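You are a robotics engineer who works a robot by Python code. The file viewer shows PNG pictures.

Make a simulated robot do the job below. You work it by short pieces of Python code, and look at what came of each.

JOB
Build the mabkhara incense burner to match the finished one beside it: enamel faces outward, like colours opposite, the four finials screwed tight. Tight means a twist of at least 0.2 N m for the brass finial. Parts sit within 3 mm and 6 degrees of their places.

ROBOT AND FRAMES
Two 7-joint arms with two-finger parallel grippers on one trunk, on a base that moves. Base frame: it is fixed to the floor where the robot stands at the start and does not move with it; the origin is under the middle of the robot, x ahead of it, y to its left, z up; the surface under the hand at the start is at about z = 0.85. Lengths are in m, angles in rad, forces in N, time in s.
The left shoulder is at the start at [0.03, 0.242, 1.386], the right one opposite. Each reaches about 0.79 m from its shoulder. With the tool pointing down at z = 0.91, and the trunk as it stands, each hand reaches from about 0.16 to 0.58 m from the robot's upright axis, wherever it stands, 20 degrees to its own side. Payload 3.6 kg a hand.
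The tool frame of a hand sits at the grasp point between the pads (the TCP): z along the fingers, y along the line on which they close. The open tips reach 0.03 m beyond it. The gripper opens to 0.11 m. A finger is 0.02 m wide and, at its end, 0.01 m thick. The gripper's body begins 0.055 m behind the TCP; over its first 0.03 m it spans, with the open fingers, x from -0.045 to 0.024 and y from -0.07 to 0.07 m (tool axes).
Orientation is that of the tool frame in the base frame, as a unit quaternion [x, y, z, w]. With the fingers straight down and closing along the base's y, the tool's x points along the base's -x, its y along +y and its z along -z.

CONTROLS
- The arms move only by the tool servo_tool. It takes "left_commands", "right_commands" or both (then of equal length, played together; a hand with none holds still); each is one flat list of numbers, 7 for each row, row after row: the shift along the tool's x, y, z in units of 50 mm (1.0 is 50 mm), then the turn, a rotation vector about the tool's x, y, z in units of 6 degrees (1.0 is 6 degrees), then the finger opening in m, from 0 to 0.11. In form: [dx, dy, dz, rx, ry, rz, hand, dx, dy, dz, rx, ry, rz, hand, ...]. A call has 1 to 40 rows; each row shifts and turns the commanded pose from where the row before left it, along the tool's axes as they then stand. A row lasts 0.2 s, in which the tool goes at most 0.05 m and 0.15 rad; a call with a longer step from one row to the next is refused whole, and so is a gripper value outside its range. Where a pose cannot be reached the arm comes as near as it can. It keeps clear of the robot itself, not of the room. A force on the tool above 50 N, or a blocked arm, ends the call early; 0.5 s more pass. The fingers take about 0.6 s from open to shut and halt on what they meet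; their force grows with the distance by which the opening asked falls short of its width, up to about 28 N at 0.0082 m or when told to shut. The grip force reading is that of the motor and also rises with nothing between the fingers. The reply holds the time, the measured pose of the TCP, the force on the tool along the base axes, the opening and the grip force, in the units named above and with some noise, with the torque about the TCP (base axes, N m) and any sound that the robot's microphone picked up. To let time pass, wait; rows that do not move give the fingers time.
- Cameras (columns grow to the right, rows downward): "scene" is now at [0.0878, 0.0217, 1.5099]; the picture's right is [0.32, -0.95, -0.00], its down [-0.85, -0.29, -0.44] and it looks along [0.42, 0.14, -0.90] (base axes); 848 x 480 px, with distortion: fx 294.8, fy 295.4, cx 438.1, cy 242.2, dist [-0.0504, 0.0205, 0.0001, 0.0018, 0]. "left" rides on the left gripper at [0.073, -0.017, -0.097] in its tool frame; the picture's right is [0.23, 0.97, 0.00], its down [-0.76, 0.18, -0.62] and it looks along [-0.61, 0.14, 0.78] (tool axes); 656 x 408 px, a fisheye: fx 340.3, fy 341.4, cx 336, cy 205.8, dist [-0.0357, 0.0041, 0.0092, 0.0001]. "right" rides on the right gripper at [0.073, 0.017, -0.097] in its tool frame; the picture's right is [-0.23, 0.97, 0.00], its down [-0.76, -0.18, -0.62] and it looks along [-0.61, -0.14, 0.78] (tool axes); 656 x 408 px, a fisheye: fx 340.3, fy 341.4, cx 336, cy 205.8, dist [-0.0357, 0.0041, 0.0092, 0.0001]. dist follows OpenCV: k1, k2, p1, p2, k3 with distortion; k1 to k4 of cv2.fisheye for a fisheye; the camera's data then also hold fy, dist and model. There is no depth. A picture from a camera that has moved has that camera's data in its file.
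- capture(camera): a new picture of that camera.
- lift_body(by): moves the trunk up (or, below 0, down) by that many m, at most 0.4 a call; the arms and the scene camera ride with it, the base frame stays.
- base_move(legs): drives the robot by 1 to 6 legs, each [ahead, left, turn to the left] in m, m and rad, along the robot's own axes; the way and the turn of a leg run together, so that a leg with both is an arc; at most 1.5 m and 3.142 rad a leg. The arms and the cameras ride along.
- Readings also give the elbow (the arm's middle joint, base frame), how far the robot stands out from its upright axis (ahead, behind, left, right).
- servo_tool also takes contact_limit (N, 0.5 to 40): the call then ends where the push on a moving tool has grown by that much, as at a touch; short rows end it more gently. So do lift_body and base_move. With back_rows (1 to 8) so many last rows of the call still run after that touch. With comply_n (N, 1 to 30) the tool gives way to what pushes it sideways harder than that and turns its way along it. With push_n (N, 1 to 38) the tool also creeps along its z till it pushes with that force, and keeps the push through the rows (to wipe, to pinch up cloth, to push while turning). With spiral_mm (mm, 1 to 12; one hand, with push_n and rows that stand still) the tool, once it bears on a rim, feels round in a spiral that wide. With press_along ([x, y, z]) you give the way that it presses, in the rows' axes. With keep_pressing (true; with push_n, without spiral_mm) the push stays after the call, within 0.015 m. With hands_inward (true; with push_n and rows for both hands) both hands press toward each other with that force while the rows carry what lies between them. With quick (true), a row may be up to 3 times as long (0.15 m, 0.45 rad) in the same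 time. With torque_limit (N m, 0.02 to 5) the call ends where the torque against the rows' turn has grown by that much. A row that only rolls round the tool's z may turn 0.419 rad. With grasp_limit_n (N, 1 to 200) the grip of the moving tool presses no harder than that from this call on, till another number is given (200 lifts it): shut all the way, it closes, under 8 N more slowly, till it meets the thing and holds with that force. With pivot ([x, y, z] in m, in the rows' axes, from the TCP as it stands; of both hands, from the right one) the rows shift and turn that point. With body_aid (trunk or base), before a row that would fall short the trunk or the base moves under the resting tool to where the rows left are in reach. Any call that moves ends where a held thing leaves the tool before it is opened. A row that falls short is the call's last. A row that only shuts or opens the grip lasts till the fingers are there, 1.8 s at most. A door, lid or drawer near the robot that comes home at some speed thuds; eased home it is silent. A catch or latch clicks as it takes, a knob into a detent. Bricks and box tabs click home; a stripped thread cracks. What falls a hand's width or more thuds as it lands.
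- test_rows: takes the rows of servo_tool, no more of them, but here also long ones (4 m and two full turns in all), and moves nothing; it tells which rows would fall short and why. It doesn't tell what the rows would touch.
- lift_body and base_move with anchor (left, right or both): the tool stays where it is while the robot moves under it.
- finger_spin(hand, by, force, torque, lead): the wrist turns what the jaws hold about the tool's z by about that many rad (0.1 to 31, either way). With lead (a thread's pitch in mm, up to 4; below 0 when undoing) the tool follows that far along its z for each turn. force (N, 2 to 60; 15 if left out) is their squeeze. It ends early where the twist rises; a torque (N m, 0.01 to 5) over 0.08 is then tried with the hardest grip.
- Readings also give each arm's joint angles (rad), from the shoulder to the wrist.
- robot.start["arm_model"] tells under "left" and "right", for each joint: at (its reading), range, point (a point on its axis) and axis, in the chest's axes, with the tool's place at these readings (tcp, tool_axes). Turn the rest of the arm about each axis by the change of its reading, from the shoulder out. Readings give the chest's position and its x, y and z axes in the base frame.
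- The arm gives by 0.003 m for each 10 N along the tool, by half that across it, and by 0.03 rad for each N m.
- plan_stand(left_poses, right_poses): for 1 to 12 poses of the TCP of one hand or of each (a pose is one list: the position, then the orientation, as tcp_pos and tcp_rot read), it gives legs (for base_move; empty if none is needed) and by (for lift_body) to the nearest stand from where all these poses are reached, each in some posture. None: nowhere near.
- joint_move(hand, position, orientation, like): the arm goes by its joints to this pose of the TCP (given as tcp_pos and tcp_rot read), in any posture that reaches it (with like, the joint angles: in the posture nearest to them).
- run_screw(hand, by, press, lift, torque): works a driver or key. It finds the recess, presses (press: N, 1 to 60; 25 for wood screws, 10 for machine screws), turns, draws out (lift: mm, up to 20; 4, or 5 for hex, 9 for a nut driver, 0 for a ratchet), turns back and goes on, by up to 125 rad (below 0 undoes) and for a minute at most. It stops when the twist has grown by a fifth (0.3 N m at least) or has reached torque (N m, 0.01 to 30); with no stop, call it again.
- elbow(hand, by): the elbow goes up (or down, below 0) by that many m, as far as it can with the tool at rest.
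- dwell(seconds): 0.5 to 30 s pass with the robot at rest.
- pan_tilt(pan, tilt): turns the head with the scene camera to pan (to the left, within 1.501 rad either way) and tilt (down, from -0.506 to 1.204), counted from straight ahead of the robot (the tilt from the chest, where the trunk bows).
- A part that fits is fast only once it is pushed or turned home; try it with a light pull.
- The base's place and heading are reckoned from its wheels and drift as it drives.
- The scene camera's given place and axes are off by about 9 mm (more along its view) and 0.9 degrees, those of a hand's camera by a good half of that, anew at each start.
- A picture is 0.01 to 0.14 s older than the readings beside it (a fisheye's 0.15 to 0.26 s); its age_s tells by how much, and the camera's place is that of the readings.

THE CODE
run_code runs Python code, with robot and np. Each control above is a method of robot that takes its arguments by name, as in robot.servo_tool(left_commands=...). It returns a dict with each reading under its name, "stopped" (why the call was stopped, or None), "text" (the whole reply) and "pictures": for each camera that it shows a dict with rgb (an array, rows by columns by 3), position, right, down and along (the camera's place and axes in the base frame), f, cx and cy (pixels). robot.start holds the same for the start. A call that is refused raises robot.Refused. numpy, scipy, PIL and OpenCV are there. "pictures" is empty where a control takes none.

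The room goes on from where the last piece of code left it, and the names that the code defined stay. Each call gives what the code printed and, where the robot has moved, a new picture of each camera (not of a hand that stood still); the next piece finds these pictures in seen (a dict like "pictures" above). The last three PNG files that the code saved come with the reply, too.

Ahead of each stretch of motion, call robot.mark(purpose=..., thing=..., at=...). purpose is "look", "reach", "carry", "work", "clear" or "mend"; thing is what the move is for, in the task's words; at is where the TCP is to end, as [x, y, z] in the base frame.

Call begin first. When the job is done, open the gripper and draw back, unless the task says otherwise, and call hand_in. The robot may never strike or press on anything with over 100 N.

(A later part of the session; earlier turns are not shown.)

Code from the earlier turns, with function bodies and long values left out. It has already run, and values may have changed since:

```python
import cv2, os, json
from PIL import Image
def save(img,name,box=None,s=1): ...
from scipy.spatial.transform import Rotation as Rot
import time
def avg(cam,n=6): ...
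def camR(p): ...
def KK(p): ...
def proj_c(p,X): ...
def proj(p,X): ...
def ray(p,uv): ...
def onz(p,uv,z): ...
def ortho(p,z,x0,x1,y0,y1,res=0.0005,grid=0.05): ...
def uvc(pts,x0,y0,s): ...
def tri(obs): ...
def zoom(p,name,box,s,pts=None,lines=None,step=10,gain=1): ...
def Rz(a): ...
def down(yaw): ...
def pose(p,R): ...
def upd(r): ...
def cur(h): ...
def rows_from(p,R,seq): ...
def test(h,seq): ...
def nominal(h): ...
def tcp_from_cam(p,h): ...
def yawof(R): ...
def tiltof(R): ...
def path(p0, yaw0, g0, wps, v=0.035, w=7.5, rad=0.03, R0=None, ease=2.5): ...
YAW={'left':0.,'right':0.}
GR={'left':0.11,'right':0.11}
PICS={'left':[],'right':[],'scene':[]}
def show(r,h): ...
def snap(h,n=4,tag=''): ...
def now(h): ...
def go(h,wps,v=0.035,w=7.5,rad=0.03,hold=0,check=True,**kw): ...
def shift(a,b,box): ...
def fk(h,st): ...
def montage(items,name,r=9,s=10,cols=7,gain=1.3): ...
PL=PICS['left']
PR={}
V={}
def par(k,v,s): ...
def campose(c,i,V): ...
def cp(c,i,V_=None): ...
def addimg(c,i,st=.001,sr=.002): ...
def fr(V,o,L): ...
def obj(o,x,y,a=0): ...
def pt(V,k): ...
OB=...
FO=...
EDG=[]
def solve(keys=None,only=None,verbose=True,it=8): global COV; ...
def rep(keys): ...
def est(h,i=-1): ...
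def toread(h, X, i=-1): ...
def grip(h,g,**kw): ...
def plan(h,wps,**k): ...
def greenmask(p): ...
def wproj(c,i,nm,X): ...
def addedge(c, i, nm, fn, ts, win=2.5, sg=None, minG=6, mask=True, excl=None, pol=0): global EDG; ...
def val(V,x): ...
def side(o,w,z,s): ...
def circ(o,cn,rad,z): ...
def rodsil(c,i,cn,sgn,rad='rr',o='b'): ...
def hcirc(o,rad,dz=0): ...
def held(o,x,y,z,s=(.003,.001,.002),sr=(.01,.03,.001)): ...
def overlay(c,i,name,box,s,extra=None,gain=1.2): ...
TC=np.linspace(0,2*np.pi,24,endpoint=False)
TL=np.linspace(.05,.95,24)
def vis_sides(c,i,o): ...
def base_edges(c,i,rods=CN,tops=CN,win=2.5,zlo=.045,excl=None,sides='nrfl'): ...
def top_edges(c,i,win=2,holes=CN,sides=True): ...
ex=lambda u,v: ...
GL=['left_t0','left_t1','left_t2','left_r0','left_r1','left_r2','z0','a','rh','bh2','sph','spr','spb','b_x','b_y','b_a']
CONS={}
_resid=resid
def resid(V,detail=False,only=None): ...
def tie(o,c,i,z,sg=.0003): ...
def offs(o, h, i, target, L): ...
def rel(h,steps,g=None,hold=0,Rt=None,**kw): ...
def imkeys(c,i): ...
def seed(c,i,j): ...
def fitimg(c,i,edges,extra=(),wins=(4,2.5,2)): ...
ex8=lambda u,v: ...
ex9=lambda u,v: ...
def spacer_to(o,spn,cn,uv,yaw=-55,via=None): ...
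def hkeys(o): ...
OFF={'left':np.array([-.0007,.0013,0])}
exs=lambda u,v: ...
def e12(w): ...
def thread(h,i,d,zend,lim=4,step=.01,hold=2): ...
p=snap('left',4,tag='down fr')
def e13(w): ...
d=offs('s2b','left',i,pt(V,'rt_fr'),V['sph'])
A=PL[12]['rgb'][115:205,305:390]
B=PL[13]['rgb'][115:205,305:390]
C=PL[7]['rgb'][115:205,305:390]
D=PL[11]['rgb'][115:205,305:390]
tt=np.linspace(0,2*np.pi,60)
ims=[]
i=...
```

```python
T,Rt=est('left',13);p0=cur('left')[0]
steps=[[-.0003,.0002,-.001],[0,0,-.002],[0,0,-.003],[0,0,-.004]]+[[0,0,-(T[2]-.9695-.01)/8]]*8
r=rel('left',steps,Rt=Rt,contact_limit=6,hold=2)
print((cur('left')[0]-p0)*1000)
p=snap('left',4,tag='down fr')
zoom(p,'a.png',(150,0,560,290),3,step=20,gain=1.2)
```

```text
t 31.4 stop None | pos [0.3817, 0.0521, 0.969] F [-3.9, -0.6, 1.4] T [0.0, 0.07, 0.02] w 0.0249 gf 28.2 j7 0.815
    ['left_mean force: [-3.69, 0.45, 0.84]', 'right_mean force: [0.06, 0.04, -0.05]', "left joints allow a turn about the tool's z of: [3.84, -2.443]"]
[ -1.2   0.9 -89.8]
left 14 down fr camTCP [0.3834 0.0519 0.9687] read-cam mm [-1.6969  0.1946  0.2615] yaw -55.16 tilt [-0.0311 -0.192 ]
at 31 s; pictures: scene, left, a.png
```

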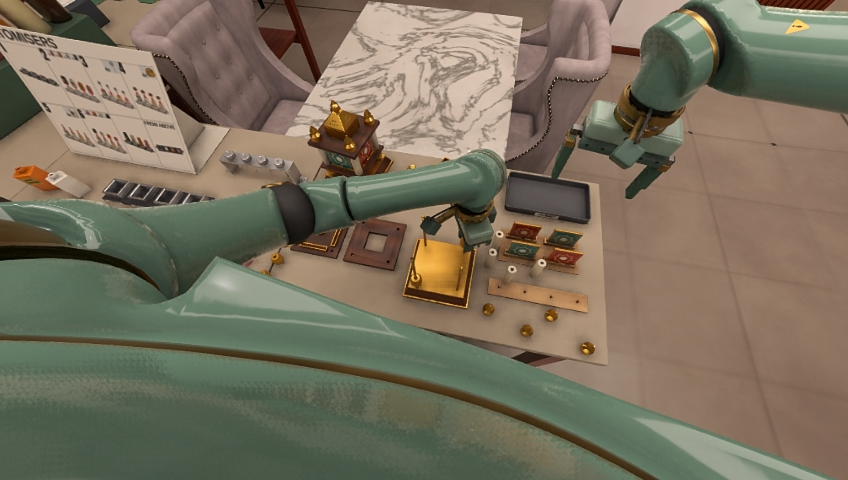

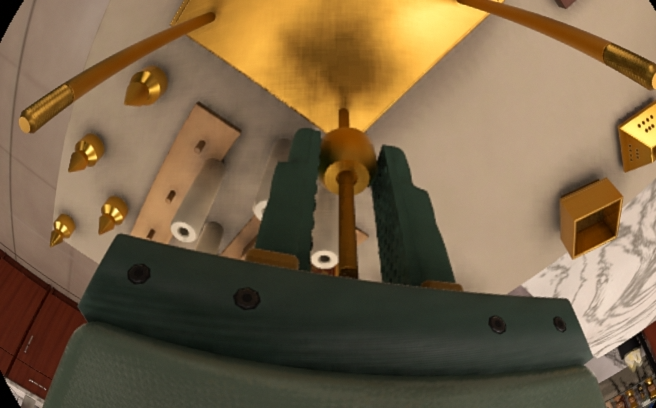

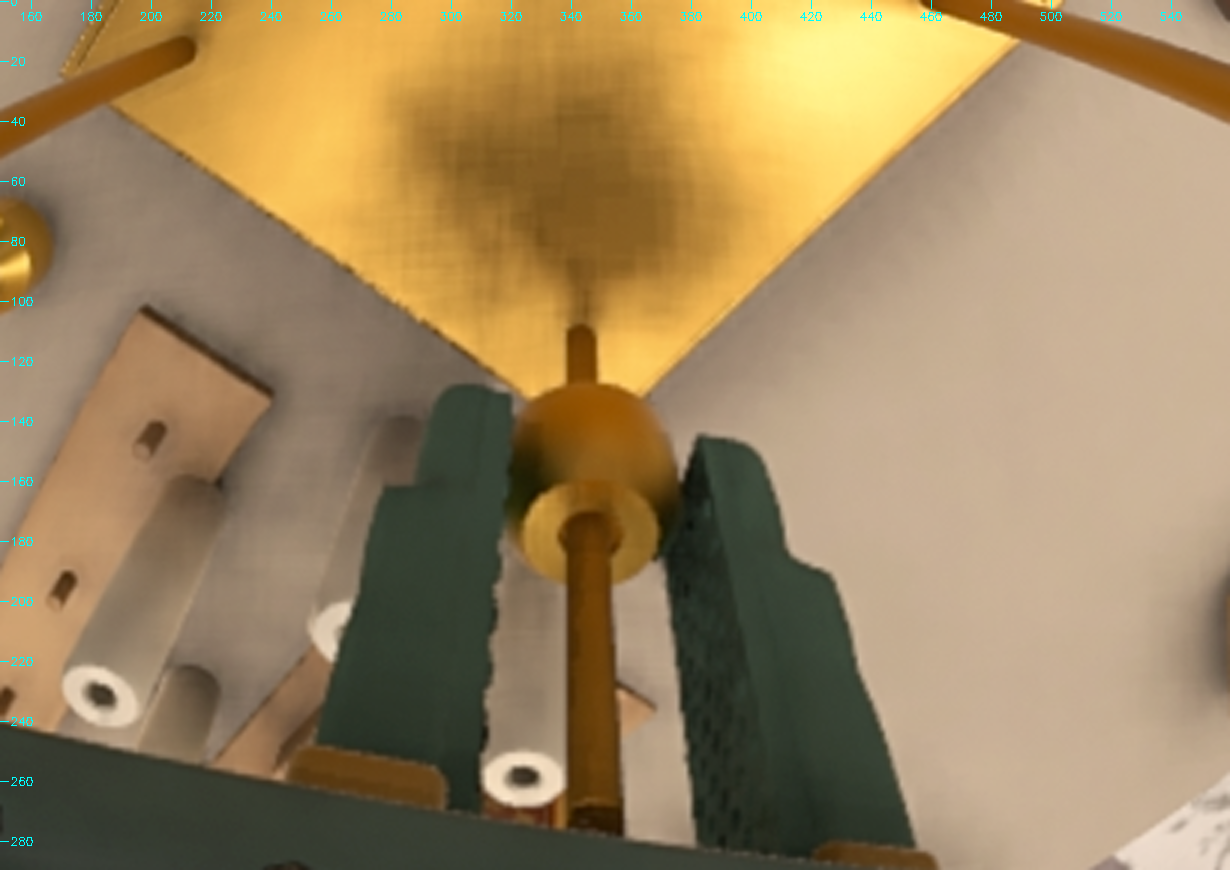

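```python
i=14;addimg('left',i,.0012,.002)
OB[('left',i)]={'rt_nr':(24.5,124.5),'rb_nr':(211,15.5)}
solve(imkeys('left',i),only={('left',i)})
held('s2c',V['s2_X'],V['s2_Y'],V['s2_Z'],s=(.001,.0005,.0003),sr=(.005,.02,.001))
def e14(w):
    base_edges('left',i,tops=['nr'],rods=['fr','nr','fl'],excl=lambda u,v:(310<u<385 and 125<v<200) or v>262,sides='rf',win=w)
    addedge('left',i,'Hs2o',hcirc('s2c','spr'),TC,2,mask=False,excl=lambda u,v:336<u<356)
fitimg('left',i,e14,wins=(3,2,2),extra=hkeys('s2c'))
del OB[('left',14)]['rt_nr']
solve()
rep(GL)
overlay('left',i,'a.png',(0,0,656,290),2)
for o,i,cn in(('s1',7,'nl'),('s1',8,'nl'),('s1',9,'nl'),('s2',12,'fr'),('s2',13,'fr'),('s2c',14,'fr')):
    d=offs(o,'left',i,pt(V,'rt_'+cn),V['sph']);print(o,i,d*1000,'tool',est('left',i)[1].T@np.r_[d[:2],0]*1000,'T',est('left',i)[0]*1000)
s=snap('scene',8);zoom(s,'b.png',(240,230,320,300),10)
print(onz(cp('scene',0),[(274,256.3),(263,272)],V['z0']+V['sph']))
```

```text
rms 0.39 med 0.2 prior chi2 0.6
rms 0.79 med 0.54 prior chi2 1.7
rms 0.79 med 0.54 prior chi2 1.8
left#14_t0=-0.19±0.03  left#14_t1=-0.38±0.03  left#14_t2=0.19±0.06  left#14_r0=0.02±0.04  left#14_r1=0.10±0.03  left#14_r2=-0.02±0.02  s2c_X=-0.20±0.21  s2c_Y=-0.33±0.09  s2c_Z=13.37±0.28  s2c_r0=0.02±0.28  s2c_r1=0.82±0.94
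T [383.2088  51.5275 968.9249] read-T [-1.5088  0.5725  0.0751]
rms 0.55 med 0.25 prior chi2 39.1
left_t0=-0.40±0.40  left_t1=-3.61±0.22  left_t2=-0.58±0.69  left_r0=0.23±0.05  left_r1=-0.46±0.05  left_r2=0.16±0.12  z0=850.95±1.00  a=45.90±0.12  rh=168.38±0.57  bh2=39.52±0.43  sph=26.01±0.81  spr=8.95±0.06  spb=4.18±0.04  b_x=331.84±0.53  b_y=90.40±0.49  b_a=7.34±0.12
s1 7 [  1.6807  -0.1957 -26.0264] tool [-1.1228  1.2658  0.0035] T [ 278.3799  131.4473 1082.0437]
s1 8 [-0.4733 -0.2282 13.4677] tool [ 0.0839 -0.5187  0.0003] T [ 280.554   131.4864 1042.5496]
s1 9 [ 0.7253 -0.1424 86.7791] tool [-0.5324  0.5127  0.0018] T [279.3326 131.4155 969.2375]
s2 12 [  1.0246   1.13   -28.7715] tool [0.3386 1.4873 0.0023] T [ 382.446    49.8322 1087.3202]
s2 13 [-0.4557  0.1791  0.4856] tool [ 0.4077 -0.2712 -0.0007] T [ 383.9372   50.8141 1058.0629]
s2c 14 [ 0.0663 -0.3419 89.8272] tool [-0.3185 -0.1408  0.0013] T [383.5122  51.402  968.8036]
[[0.2311 0.476  0.877 ]
 [0.188  0.4786 0.877 ]]
at 31 s; pictures: a.png, b.png
```

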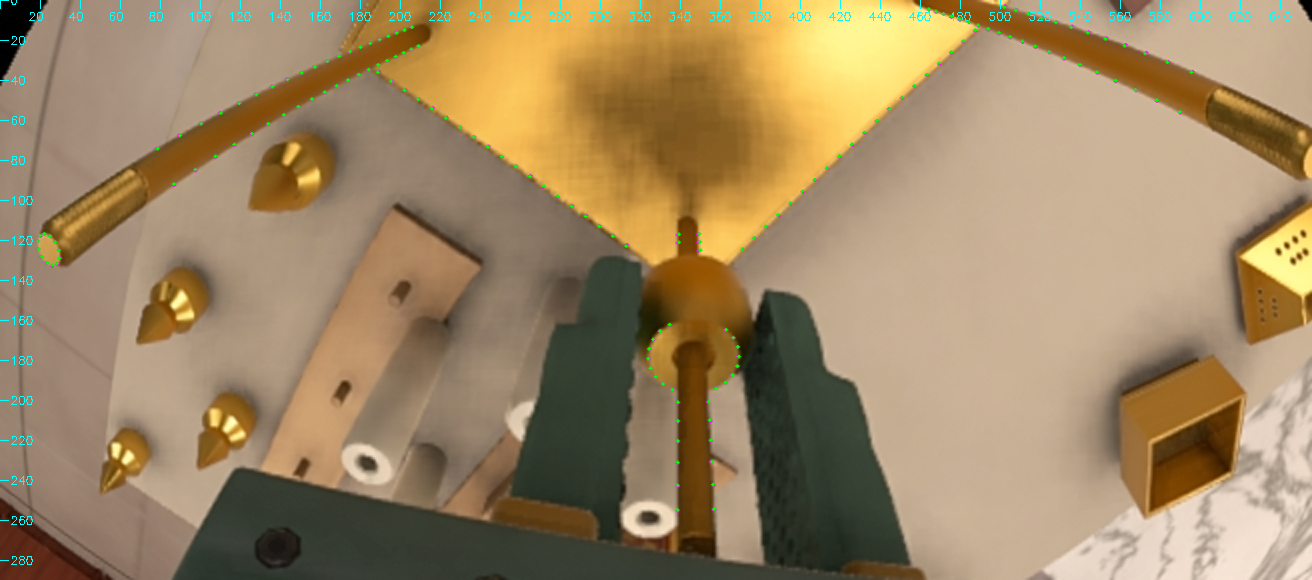

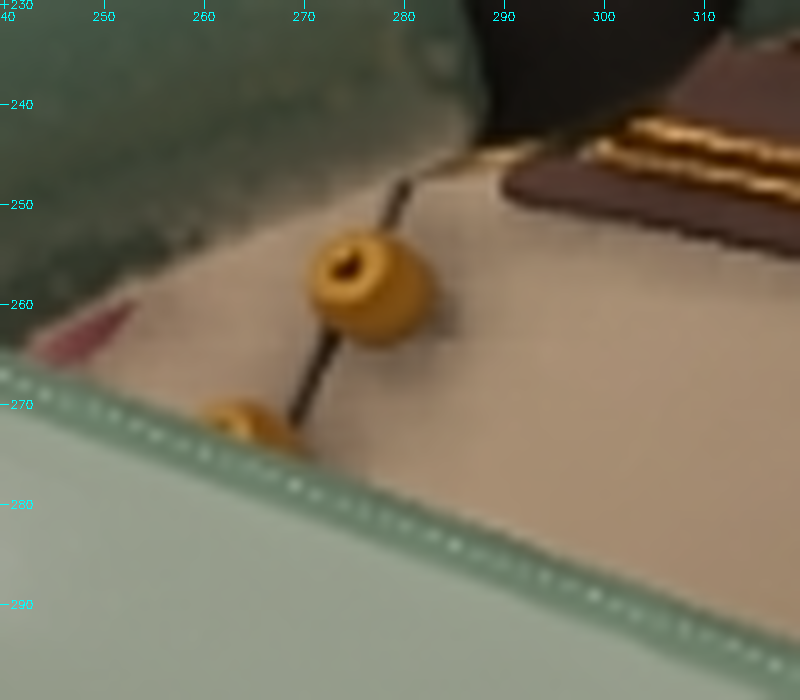

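```python
def leave_to(tgt,yaw,thing,g=.05,zc=1.07,hov=.06):
    p0=cur('left')[0]
    robot.mark(purpose='clear',thing='brass spacer',at=list(map(float,p0)))
    grip('left',0.05)
    robot.mark(purpose='reach',thing=thing,at=list(map(float,tgt)))
    dd=tgt-p0;dd[2]=0;L=np.linalg.norm(dd);u=dd/L
    y0=YAW['left']
    return go('left',[(np.r_[p0[:2],zc],y0,g),(np.r_[(p0+u*L*.6)[:2],zc],y0+(yaw-y0)*.7,g),(tgt+[0,0,hov],yaw,g),(tgt,yaw,g)],hold=2,rad=.035,v=.04)
ZS=V['z0']+.037
tgt=np.array([V['sp3_x'],V['sp3_y'],ZS])+OFF['left']
leave_to(tgt,-15,'third brass spacer')
p=snap('left',4,tag='at sp3')
zoom(p,'a.png',(250,20,450,230),5,step=10,gain=1.3)
```

```text
t 32.8 stop None | pos [0.3836, 0.0533, 0.9691] F [-0.3, -0.2, 0.3] T [0.01, 0.01, 0.04] w 0.05 gf 0.1 j7 0.815
    ['left_mean force: [-0.33, -0.14, -0.77]', 'right_mean force: [-0.16, 0.27, -0.19]', "left joints allow a turn about the tool's z of: [3.84, -2.443]"]
t 36.9 stop None | pos [0.2282, 0.4766, 0.8905] F [-0.1, 0.0, 0.2] T [-0.02, 0.03, 0.01] w 0.05 gf 0.0 j7 0.457
    ['left_mean force: [0.14, 0.0, -0.15]', 'right_mean force: [0.21, 0.24, -0.22]', "left joints allow a turn about the tool's z of: [3.491, -2.443]"]
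left 15 at sp3 camTCP [0.23   0.4767 0.8892] read-cam mm [-1.7694 -0.122   1.2512] yaw -14.93 tilt [-0.1154  0.0106]
at 37 s; pictures: scene, left, a.png
```

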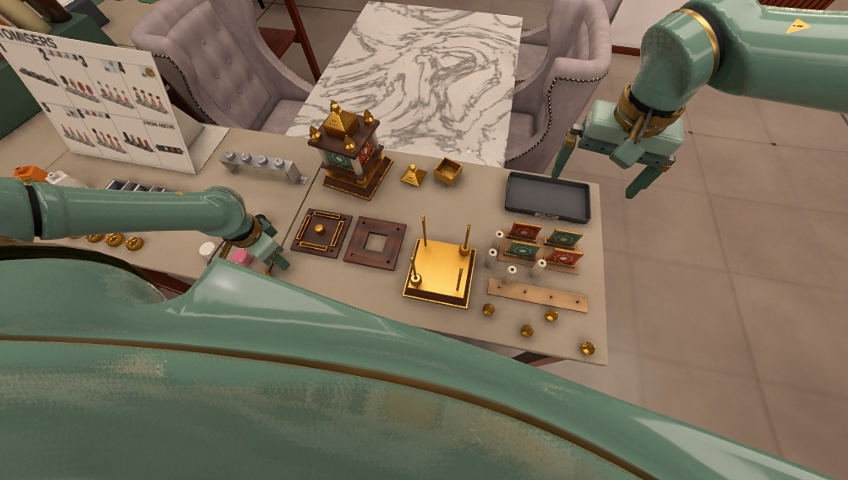

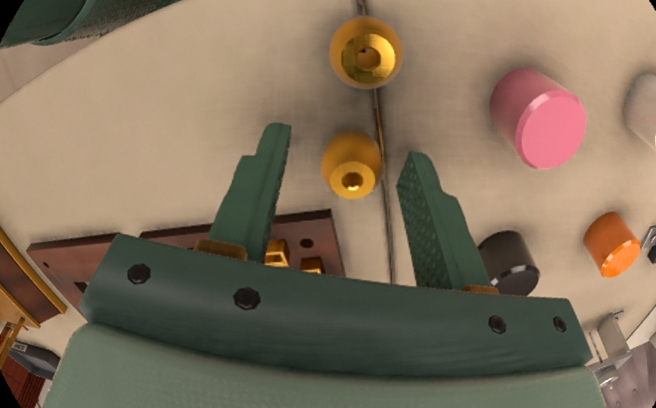

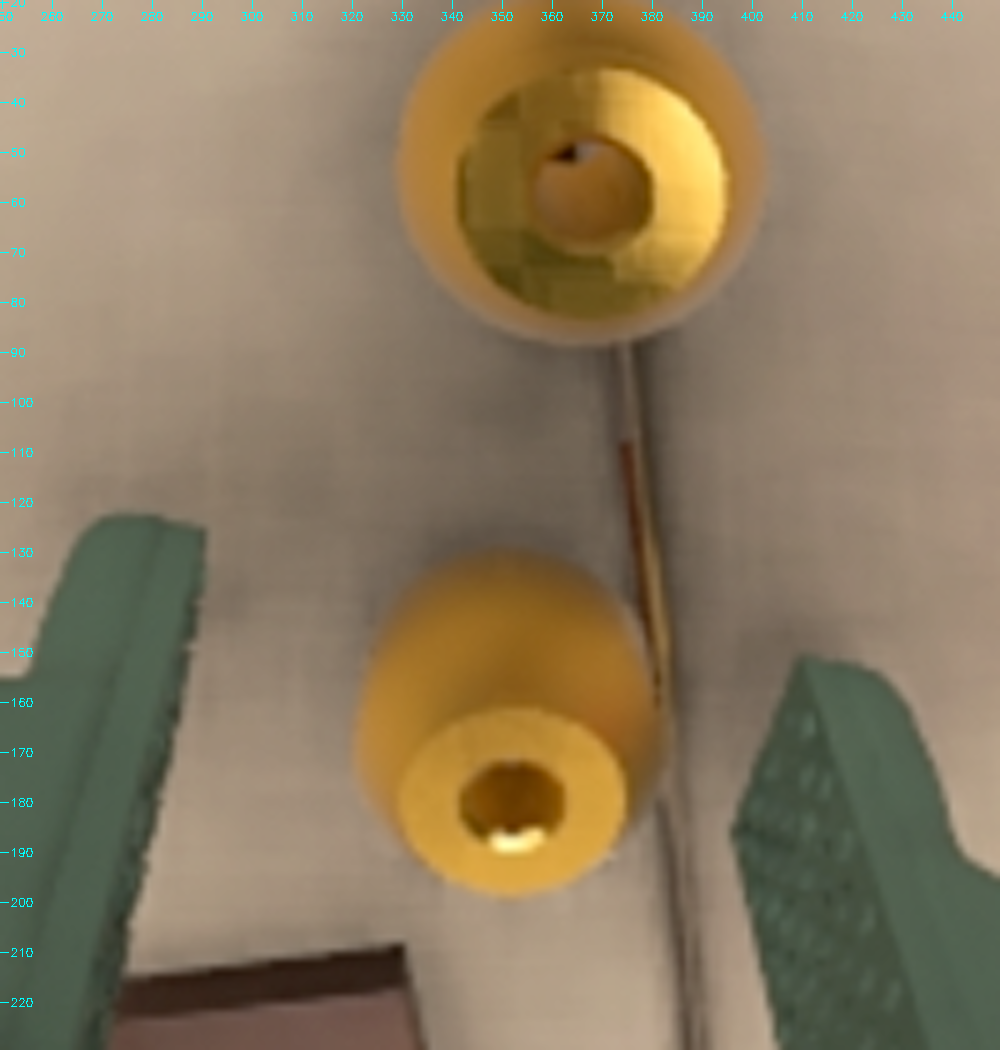

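```python
addimg('left',15);OB[('left',15)]={'sp3':(352,180),'sp4':(368,58.3),'fh_nl':(306.5,243.3),'fb_nl':(330.3,208.2),'f_nl':(330.5,216.3)}
solve(imkeys('left',15)+['sp3_x','sp3_y','sp4_x','sp4_y'],only={('left',15)});rep(['sp3_x','sp3_y','sp4_x','sp4_y']+imkeys('left',15))
i=spacer_to('s3','sp3','nr',(352,180),via=.2)
zoom(PL[i],'a.png',(200,0,560,290),4,step=20,gain=1.2)
```

```text
rms 0.69 med 0.16 prior chi2 5.6
sp3_x=231.08±0.41  sp3_y=476.31±0.32  sp4_x=182.58±0.54  sp4_y=482.12±0.34  left#15_t0=0.52±0.66  left#15_t1=-2.23±0.22  left#15_t2=0.48±0.73  left#15_r0=-0.01±0.11  left#15_r1=-0.00±0.11  left#15_r2=-0.02±0.11
t 37.8 stop None | pos [0.2281, 0.4762, 0.8903] F [0.3, 0.6, 0.2] T [0.01, -0.01, -0.02] w 0.0243 gf 27.6 j7 0.468
    ['left_mean force: [-0.15, 0.29, 0.06]', 'right_mean force: [0.15, 0.23, -0.24]', "left joints allow a turn about the tool's z of: [3.491, -2.443]"]
left 16 gripped s3 camTCP [0.2298 0.4758 0.8912] read-cam mm [-1.6656  0.3946 -0.9358] yaw -14.97 tilt [-0.1167  0.3252]
in hand before [-1.1192  2.2313 14.2855]
rms 1.3 med 0.38 prior chi2 0.2
rms 0.76 med 0.37 prior chi2 0.2
s3_X=-1.39±0.20  s3_Y=-0.01±0.08  s3_Z=14.11±0.28  s3_r0=0.18±0.35  s3_r1=-0.31±0.41
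t 41.8 stop None | pos [0.2936, 0.041, 1.0867] F [-0.3, -0.3, -0.8] T [0.0, 0.01, 0.0] w 0.0241 gf 27.9 j7 1.536
    ['left_mean force: [0.03, -0.4, -1.26]', 'right_mean force: [0.23, -0.44, -0.6]', "left joints allow a turn about the tool's z of: [4.712, -1.571]"]
left 17 over nr camTCP [0.2943 0.0406 1.0875] read-cam mm [-0.6583  0.4191 -0.8132] yaw -54.99 tilt [0.2084 0.1043]
at 42 s; pictures: scene, left, a.png
```

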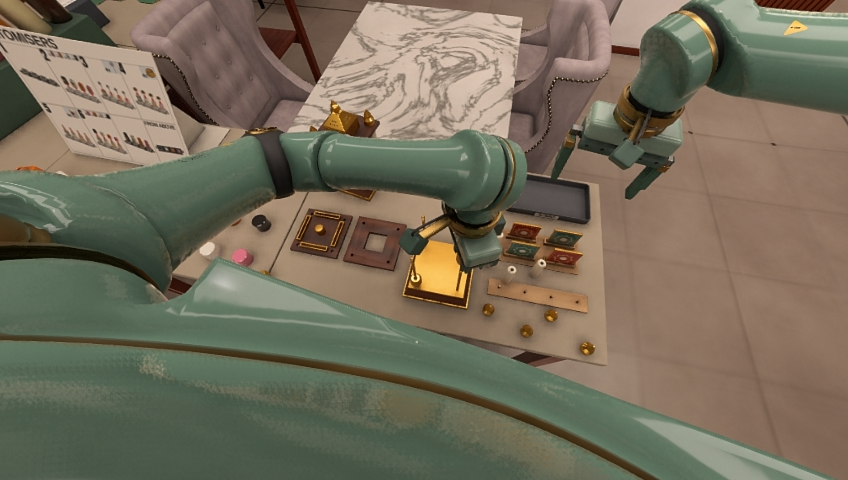

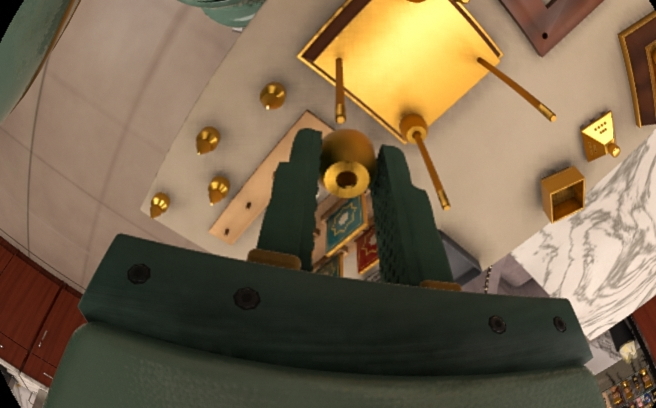

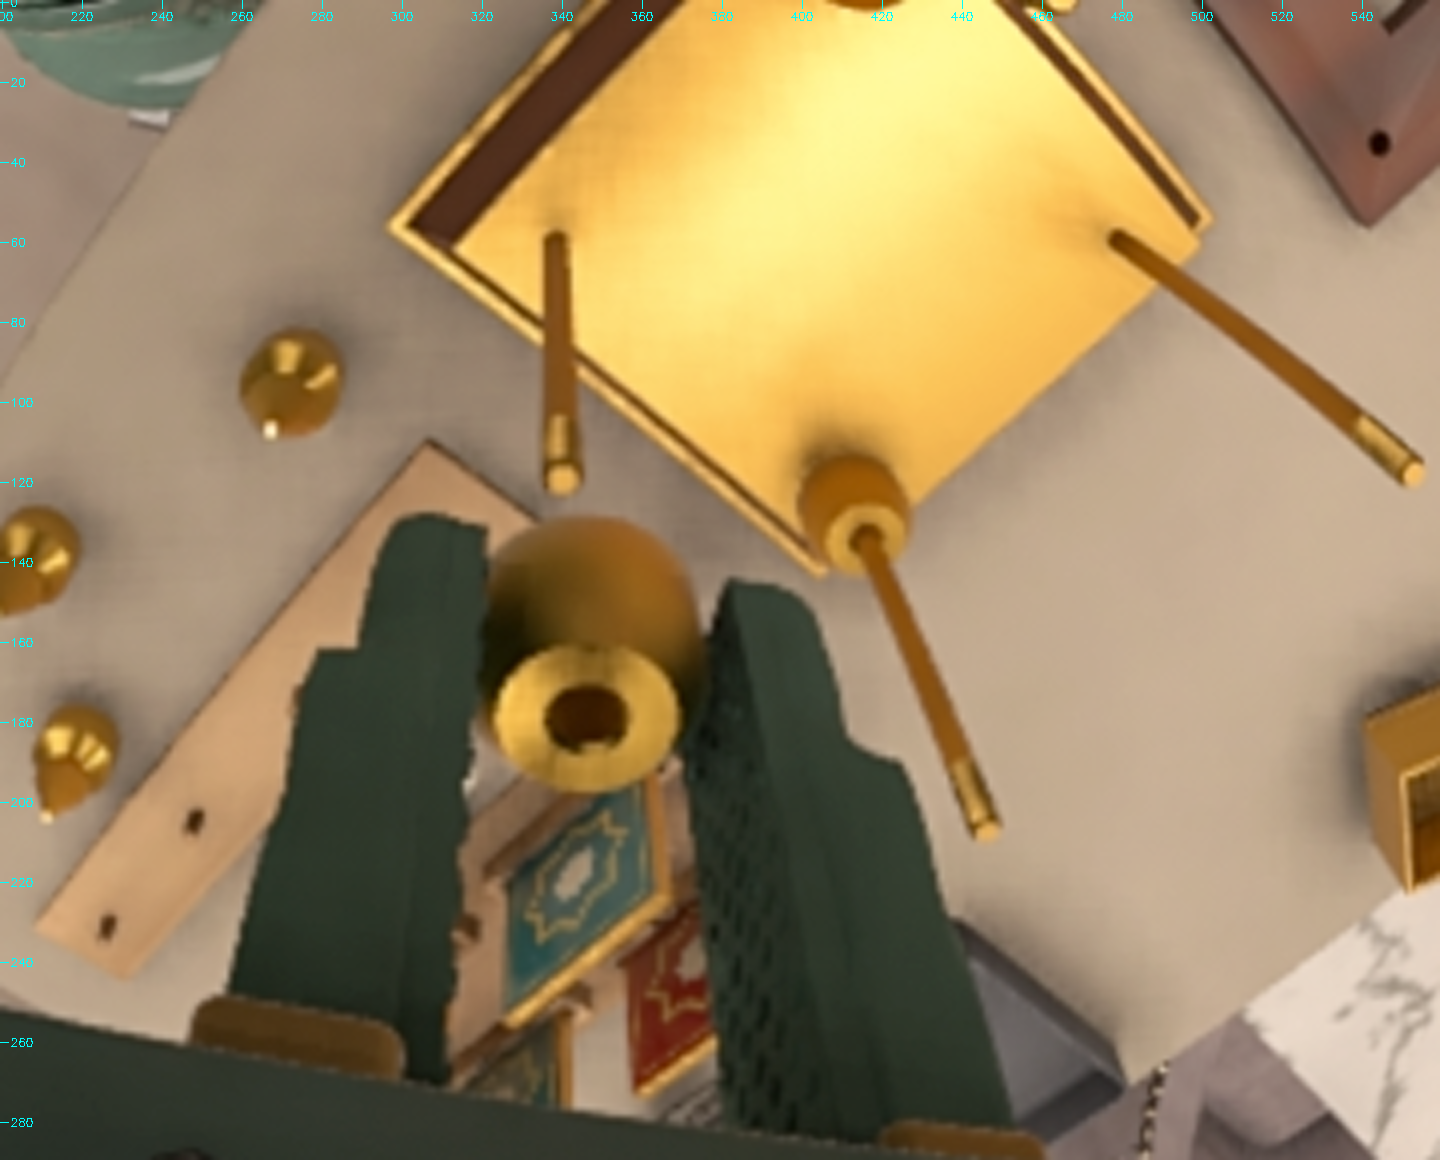

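```python
for h in('left','right'):
    for j,v in enumerate((-.0007,.0013,.0002) if h=='left' else (0,0,0)): par(f'{h}_ro{j}',v,.002)
def readcon(c,i,sg=(.0007,.001,.0006)):
    rd=np.array(PICS[c][i]['st'][c+'_tcp_pos'])
    CONS[f'rd{c}{i}']=((c,i),lambda V:(rd-campose(c,i,V)[2]-[V[f'{c}_ro{j}'] for j in range(3)])/sg)
def same(c,i,j,sg=(.0005,.0005,.0002)):
    CONS[f'same{c}{i}']=((c,j),lambda V:(campose(c,i,V)[2]-campose(c,j,V)[2])/sg)
for k in (0,5,7,9,11,12,13,14,15,16): readcon('left',k)
same('left',15,16)
i=17;addimg('left',i,.001,.002);readcon('left',i)
OB[('left',i)]={'rt_nr':(340.2,119),'rt_fl':(552.7,117.8),'rt_fr':(446,207.5),'th_fr':(544.5,35.3)}
solve(imkeys('left',i),only={('left',i)})
def e17(w):
    base_edges('left',i,tops=['fl','nr','fr'],rods=['fr','nr','fl'],excl=lambda u,v:(310<u<385 and 125<v<200) or (398<u<430 and 110<v<146),sides='nf',win=w)
    addedge('left',i,'b1r',side('b','bs','bh1','r'),TL,1.5,excl=lambda u,v:abs(u-340)<8)
    addedge('left',i,'Hs3o',hcirc('s3','spr'),TC,2,mask=False);addedge('left',i,'Hs3i',hcirc('s3','spb'),TC,2,mask=False)
fitimg('left',i,e17,wins=(3,2,2))
t0=time.time();solve();print(time.time()-t0)
rep(GL+hkeys('s3')+hkeys('s2')+hkeys('s1'))
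overlay('left',i,'a.png',(280,0,570,220),4)
d=offs('s3','left',i,pt(V,'rt_nr'),V['sph']);print(d*1000,est('left',i)[1].T@d*1000)
```

```text
rms 0.37 med 0.32 prior chi2 0.6
rms 0.53 med 0.35 prior chi2 3.7
rms 0.53 med 0.36 prior chi2 3.7
left#17_t0=-0.20±0.13  left#17_t1=-0.49±0.12  left#17_t2=-0.66±0.15  left#17_r0=0.19±0.04  left#17_r1=-0.07±0.05  left#17_r2=0.00±0.05
T [ 294.055    40.0871 1086.854 ] read-T [-0.455   0.9129 -0.154 ]
rms 0.56 med 0.26 prior chi2 47.0
39.22781777381897
left_t0=-0.28±0.36  left_t1=-3.73±0.19  left_t2=-0.87±0.62  left_r0=0.21±0.04  left_r1=-0.45±0.05  left_r2=0.15±0.08  z0=851.10±0.82  a=45.95±0.06  rh=168.51±0.42  bh2=39.28±0.40  sph=25.72±0.70  spr=8.98±0.05  spb=4.21±0.03  b_x=331.84±0.45  b_y=90.63±0.40  b_a=7.36±0.08  s3_X=-0.84±0.44  s3_Y=-0.22±0.15  s3_Z=13.28±0.63  s3_r0=0.23±0.35  s3_r1=-0.26±0.41  s2_X=0.09±0.46  s2_Y=-0.45±0.15  s2_Z=13.06±0.66  s2_r0=-0.03±0.35  s2_r1=0.05±0.41  s1_X=-1.21±0.43  s1_Y=-0.31±0.15  s1_Z=10.82±0.61  s1_r0=0.02±0.34  s1_r1=0.05±0.40
[ -2.4498  -0.2419 -28.4092] [ 1.1738 -2.3216 28.3967]
at 42 s; pictures: a.png
```

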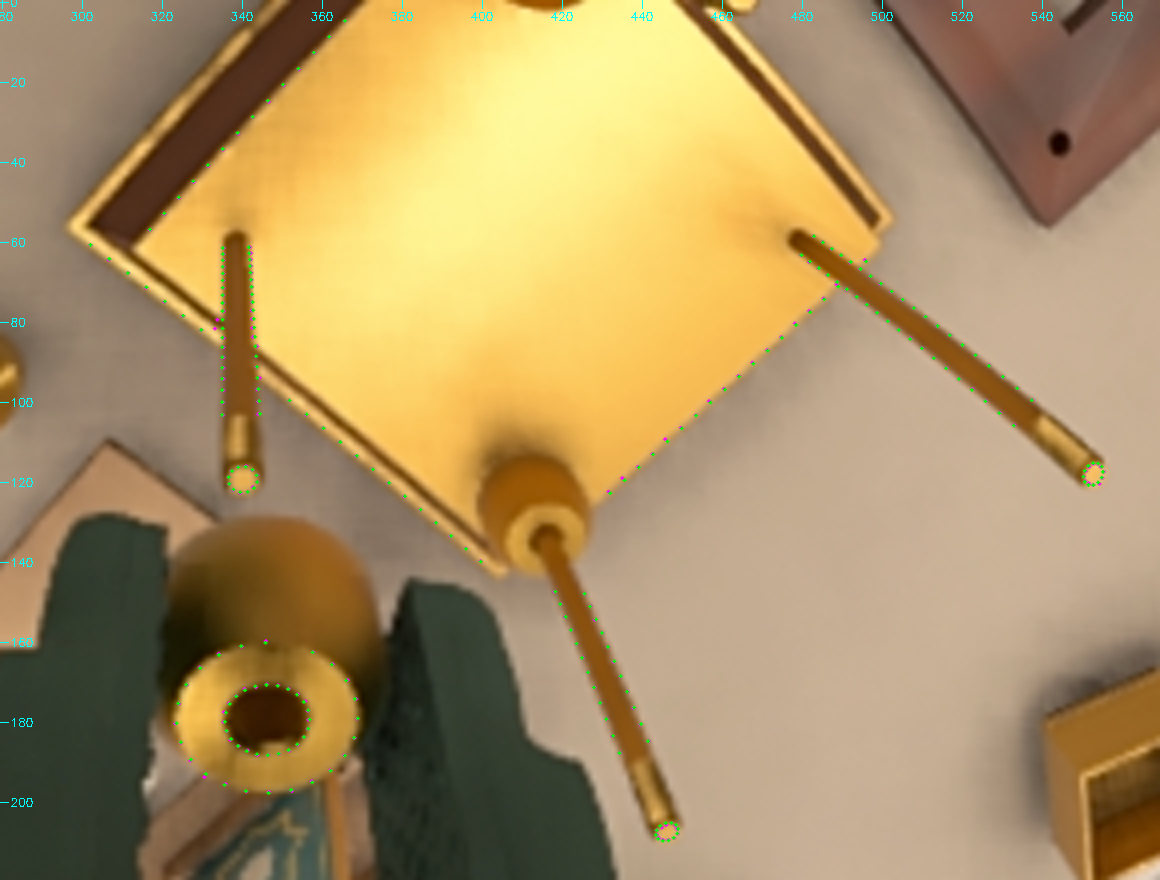

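```python
def thread(h,i,d,zend,lim=6,step=.01,hold=2):
    T,Rt=est(h,i);p0=cur(h)[0];tot=T[2]-zend;gap=-d[2]
    a=gap-.003
    steps=[[d[0]*.7,d[1]*.7,-a*.25],[d[0]*.3,d[1]*.3,-a*.35],[0,0,-a*.4],[0,0,-.002],[0,0,-.002],[0,0,-.002],[0,0,-.004]]
    rest=tot-a-.01;n=int(np.ceil(rest/step))
    steps+=[[0,0,-rest/n]]*n
    rows=[]
    for s in steps: rows+=list(Rt.T@np.array(s)/.05)+[0,0,0,GR[h]]
    t=robot.test_rows(**{h+'_commands':[float(x) for x in rows]})['text'];assert 'every row' in t,t
    r=rel(h,steps,Rt=Rt,contact_limit=lim,hold=hold)
    print('moved',(cur(h)[0]-p0)*1000,'asked',np.sum(steps,0)*1000);return r
r=thread('left',17,d-[.0007,0,0],.9695)
p=snap('left',4,tag='down nr')
zoom(p,'a.png',(150,0,560,290),3,step=20,gain=1.2)
```

```text
t 47.4 stop None | pos [0.2906, 0.041, 0.9699] F [2.8, 1.2, 0.0] T [0.02, -0.05, -0.01] w 0.0241 gf 28.0 j7 1.129
    ['left_mean force: [1.52, 0.87, 0.35]', 'right_mean force: [-0.32, -0.01, -0.19]', "left joints allow a turn about the tool's z of: [4.189, -2.269]"]
moved [  -3.     0.  -116.8] asked [  -3.1498   -0.2419 -117.5275]
left 18 down nr camTCP [0.2903 0.0387 0.9699] read-cam mm [ 0.3466  2.2806 -0.0461] yaw -54.87 tilt [0.5595 0.2369]
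at 47 s; pictures: scene, left, a.png
```

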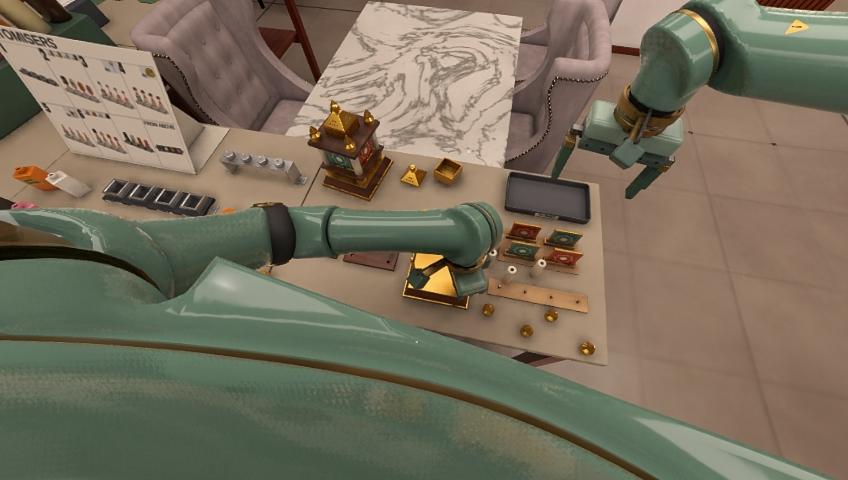

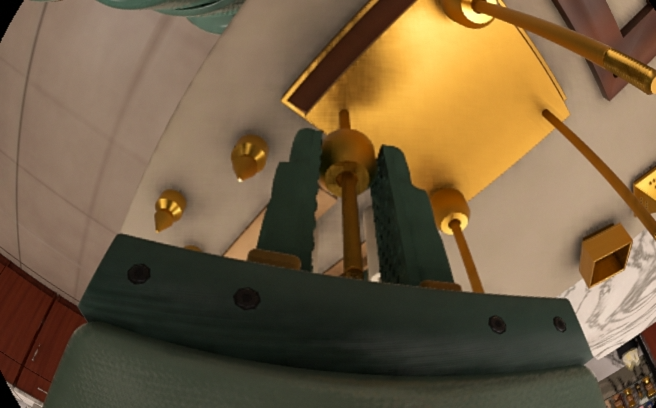

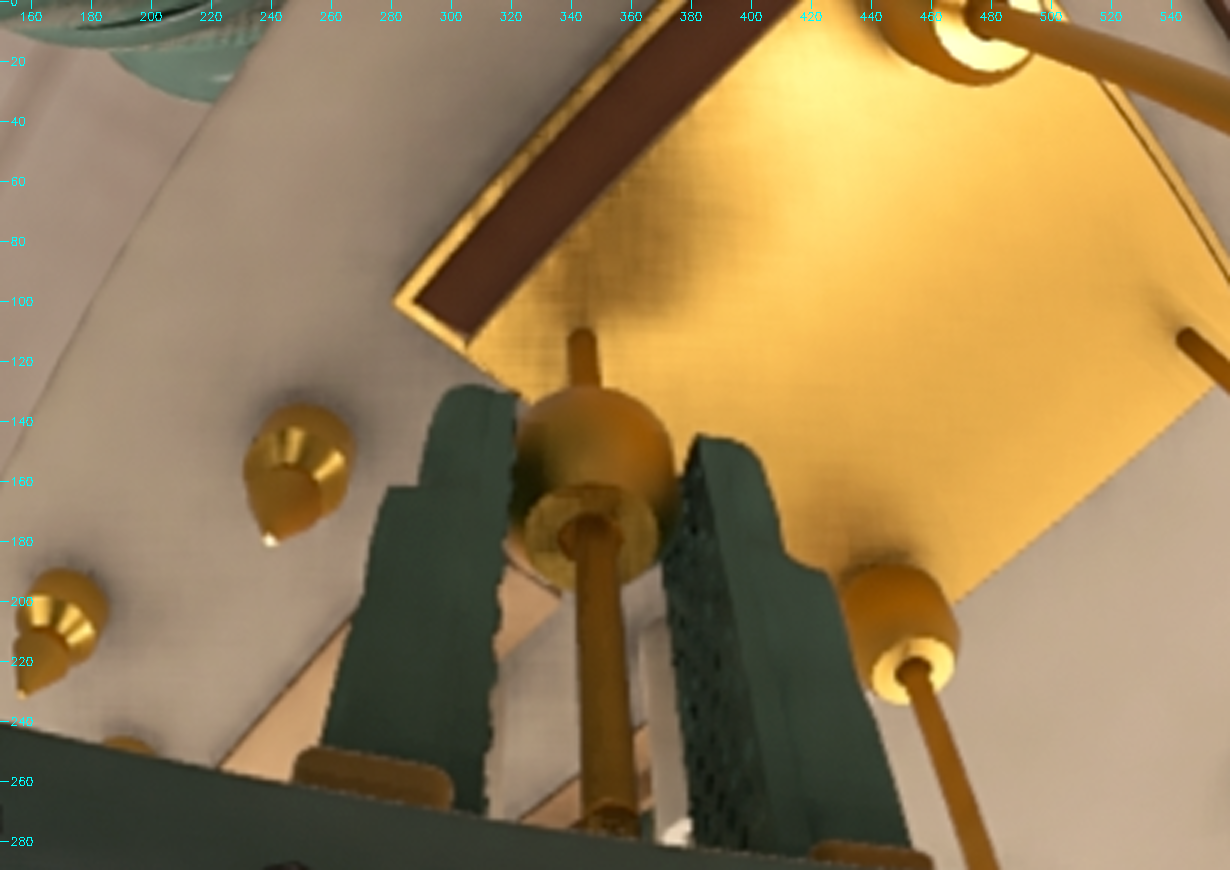

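```python
import re
def solve(keys=None,only=None,verbose=True,it=6):
    global COV
    keys=list(PR) if keys is None else list(keys)
    sg=np.array([PR[k][1] for k in keys]);mu=np.array([PR[k][0] for k in keys])
    x=np.array([V[k] for k in keys],float);idx={k:j for j,k in enumerate(keys)}
    imgs=sorted(set(list(OB)+list(FO)+[(e[0],e[1]) for e in EDG]+[v[0] for v in CONS.values()]))
    if only: imgs=[m for m in imgs if m in only]
    class Rec(dict):
        def __getitem__(s,k): s.used.add(k);return dict.__getitem__(s,k)
        def get(s,k,d=None): s.used.add(k);return dict.get(s,k,d)
    dep={}
    for m in imgs:
        W=Rec(V);W.used=set();resid(W,only={m});dep[m]=[k for k in W.used if k in idx]
    imgs=[m for m in imgs if dep[m]]
    for n in range(it):
        W=dict(V);W.update(zip(keys,x));rs=[];Js=[]
        for m in imgs:
            r=resid(W,only={m});J=np.zeros((len(r),len(x)))
            for k in dep[m]:
                o=W[k];W[k]=o+1e-6;J[:,idx[k]]=(resid(W,only={m})-r)/1e-6;W[k]=o
            rs.append(r);Js.append(J)
        r=np.concatenate(rs);J=np.vstack(Js)
        for m in range(5):
            rr=r if m==0 else r+J@dx
            w=1/(1+(rr/(2.5 if (n>0 or m>1) else 20))**2)
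            H=J.T@(J*w[:,None])+np.diag(1/sg**2);dx=-np.linalg.solve(H,J.T@(w*r)+(x-mu)/sg**2)
        x=x+dx
        if np.abs(dx).max()<5e-5:break
    V.update(zip(keys,map(float,x)));COV.update(zip(keys,np.sqrt(np.diag(np.linalg.inv(H)))))
    r=r+J@dx
    if verbose: print('rms',np.sqrt((r**2).mean()).round(2),'med',np.median(abs(r)).round(2),'prior chi2',(((x-mu)/sg)**2).sum().round(1))
__r=_resid
def _resid(V,detail=False,only=None):
    try: return __r(V,detail,only)
    except ValueError: return np.zeros(0)
tgt=np.array([V['sp4_x'],V['sp4_y'],ZS])+OFF['left'];print(tgt)
leave_to(tgt,-15,'fourth brass spacer')
p=snap('left',4,tag='at sp4')
zoom(p,'a.png',(250,70,450,230),5,step=10,gain=1.3)
```

```text
[0.1811 0.4845 0.8879]
t 48.0 stop None | pos [0.2885, 0.0403, 0.9704] F [0.3, -0.6, -0.2] T [0.01, 0.0, -0.01] w 0.0501 gf 0.0 j7 1.133
    ['left_mean force: [0.77, 0.37, -0.14]', 'right_mean force: [0.07, -0.1, 0.08]', "left joints allow a turn about the tool's z of: [4.189, -2.269]"]
t 52.1 stop None | pos [0.1804, 0.4846, 0.8836] F [-0.6, -0.4, -1.1] T [0.03, 0.01, -0.01] w 0.0501 gf 0.0 j7 0.508
    ['left_mean force: [-0.04, 0.13, -0.53]', 'right_mean force: [-0.12, 0.18, 0.57]', "left joints allow a turn about the tool's z of: [3.491, -2.443]"]
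left 19 at sp4 camTCP [0.1801 0.4838 0.8824] read-cam mm [0.2742 0.8183 1.2062] yaw -14.97 tilt [ 0.2144 -0.2818]
at 52 s; pictures: scene, left, a.png
```

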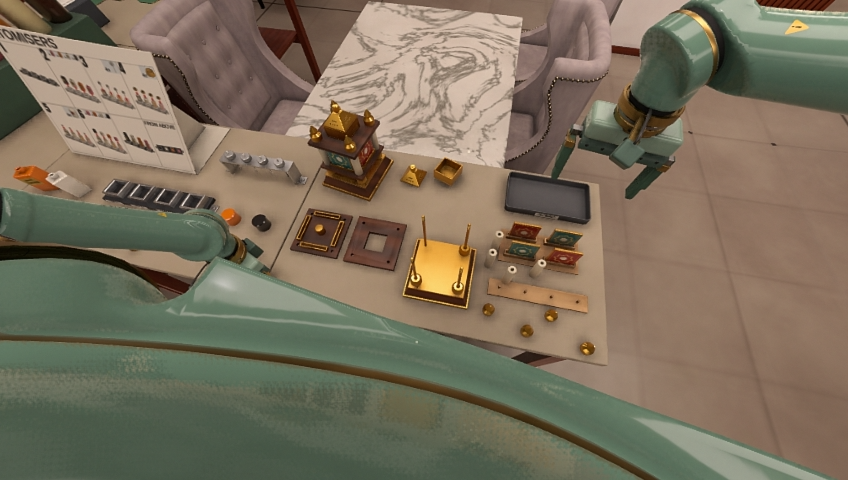

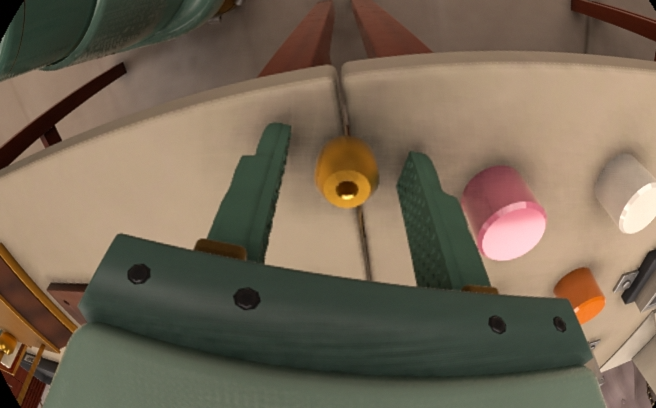

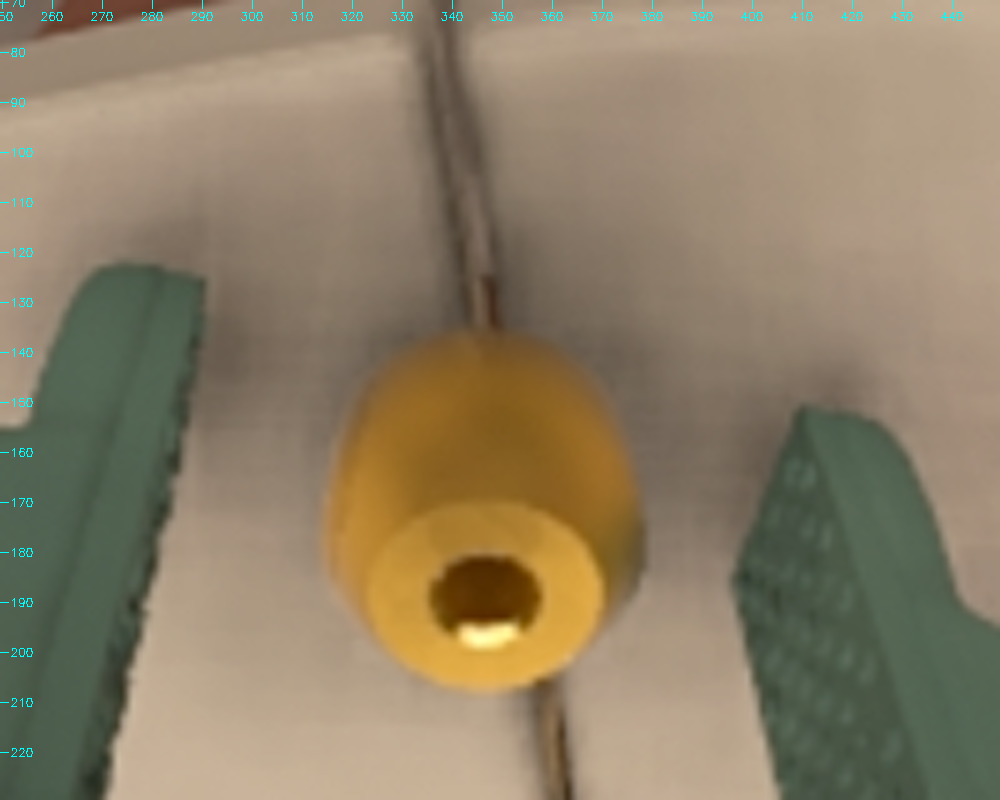

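```python
def rd(st,h='left'): return Rot.from_quat(st[h+'_tcp_rot']).as_matrix()
Rc=down(0)
for k,y in((0,-60),(1,-60),(2,-60),(3,-55),(5,-55),(9,-55),(11,-55),(14,-15),(16,-55),(18,-15)):
    Rm=rd(PL[k]['st']);print(k,'cmd',tiltof(Rc),round(yawof(Rc),2),'read',tiltof(Rm),round(yawof(Rm),2),'cam',tiltof(PL[k]['Rt']))
    Rc=Rc@Rm.T@down(y)
print('cmd now',tiltof(Rc),yawof(Rc),'read',tiltof(cur('left')[1]),yawof(cur('left')[1]))
```

```text
0 cmd [0. 0.] -0.0 read [0. 0.] 0.11 cam [-0.0223 -0.0105]
1 cmd [0. 0.] -60.11 read [0.1567 0.0417] -60.16 cam [ 0.2913 -0.0038]
2 cmd [-0.1566 -0.0419] -59.96 read [-0.3131 -0.0839] -60.0 cam [-0.0757 -0.0693]
3 cmd [0.1564 0.0423] -59.96 read [-0.0421  0.1566] -59.9 cam [-0.0702  0.1174]
5 cmd [ 0.1983 -0.1144] -55.05 read [-0.0529 -0.1016] -55.03 cam [-0.1088 -0.0663]
9 cmd [ 0.2513 -0.0128] -55.03 read [ 0.0977 -0.3092] -54.92 cam [ 0.0277 -0.1759]
11 cmd [0.1542 0.2966] -55.1 read [-0.2075 -0.1503] -55.03 cam [-0.2535 -0.0417]
14 cmd [0.3618 0.4466] -55.08 read [ 0.1016 -0.0529] -55.03 cam [-0.0311 -0.192 ]
16 cmd [0.2603 0.4996] -15.05 read [-0.3257  0.159 ] -15.17 cam [-0.1167  0.3252]
18 cmd [0.5863 0.3413] -54.88 read [0.4671 0.4027] -54.87 cam [0.5595 0.2369]
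cmd now [ 0.1192 -0.0613] -15.005910625579595 read [ 0.1976 -0.2567] -14.818810878660493
at 52 s; pictures: none, as the robot has not moved
```

```python
CMDR={'left':Rc,'right':down(0)}
def now(h):
    R=CMDR[h];y=yawof(R);y+=360*round((YAW[h]-y)/360);return cur(h)[0],R,y
def go(h,wps,v=0.035,w=7.5,rad=0.03,hold=0,check=True,**kw):
    rows=plan(h,wps,v=v,w=w,rad=rad)+[0,0,0,0,0,0,wps[-1][2]]*hold
    if check:
        t=robot.test_rows(**{h+'_commands':rows})['text']
        if 'every row is in reach' not in t: raise Exception(t)
    r=upd(robot.servo_tool(**{h+'_commands':rows},**kw))
    YAW[h]=wps[-1][1];GR[h]=wps[-1][2];CMDR[h]=down(YAW[h])
    if r['stopped']: CMDR[h]=cur(h)[1];print('!!! stopped')
    show(r,h);return r
def rel(h,steps,g=None,hold=0,Rt=None,**kw):
    Rt=CMDR[h];g=GR[h] if g is None else g
    rows=[]
    for s in steps: rows+=list(Rt.T@np.array(s,float)/.05)+[0,0,0,g]
    rows+=[0,0,0,0,0,0,g]*hold
    r=upd(robot.servo_tool(**{h+'_commands':[float(x) for x in rows]},**kw));GR[h]=g;show(r,h);return r
addimg('left',19);readcon('left',19)
i=spacer_to('s4','sp4','fl',(346.6,189.5),via=.2)
zoom(PL[i],'a.png',(160,0,520,290),4,step=20,gain=1.2)
```

```text
t 53.2 stop None | pos [0.1811, 0.4854, 0.8841] F [0.0, -0.4, -0.3] T [-0.02, 0.03, -0.02] w 0.0253 gf 28.3 j7 0.503
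    ['left_mean force: [0.24, -0.05, -0.12]', 'right_mean force: [-0.03, 0.06, -0.02]', "left joints allow a turn about the tool's z of: [3.491, -2.443]"]
left 20 gripped s4 camTCP [0.1806 0.4845 0.884 ] read-cam mm [0.4995 0.8937 0.079 ] yaw -14.95 tilt [ 0.0807 -0.3378]
in hand before [-1.2055 -0.1267  7.2021]
rms 1.27 med 0.41 prior chi2 0.1
rms 0.83 med 0.31 prior chi2 0.1
s4_X=-1.30±0.21  s4_Y=-0.04±0.08  s4_Z=7.04±0.28  s4_r0=-0.15±0.35  s4_r1=0.00±0.41
t 57.1 stop None | pos [0.3711, 0.1442, 1.0822] F [-0.1, 0.8, -0.2] T [-0.03, 0.01, 0.03] w 0.0253 gf 28.3 j7 1.054
    ['left_mean force: [0.2, -0.43, -0.76]', 'right_mean force: [0.16, -0.1, 0.0]', "left joints allow a turn about the tool's z of: [4.189, -2.094]"]
left 21 over fl camTCP [0.3721 0.1431 1.0825] read-cam mm [-1.0373  1.0838 -0.3293] yaw -54.92 tilt [ 0.0424 -0.3286]
at 57 s; pictures: scene, left, a.png
```

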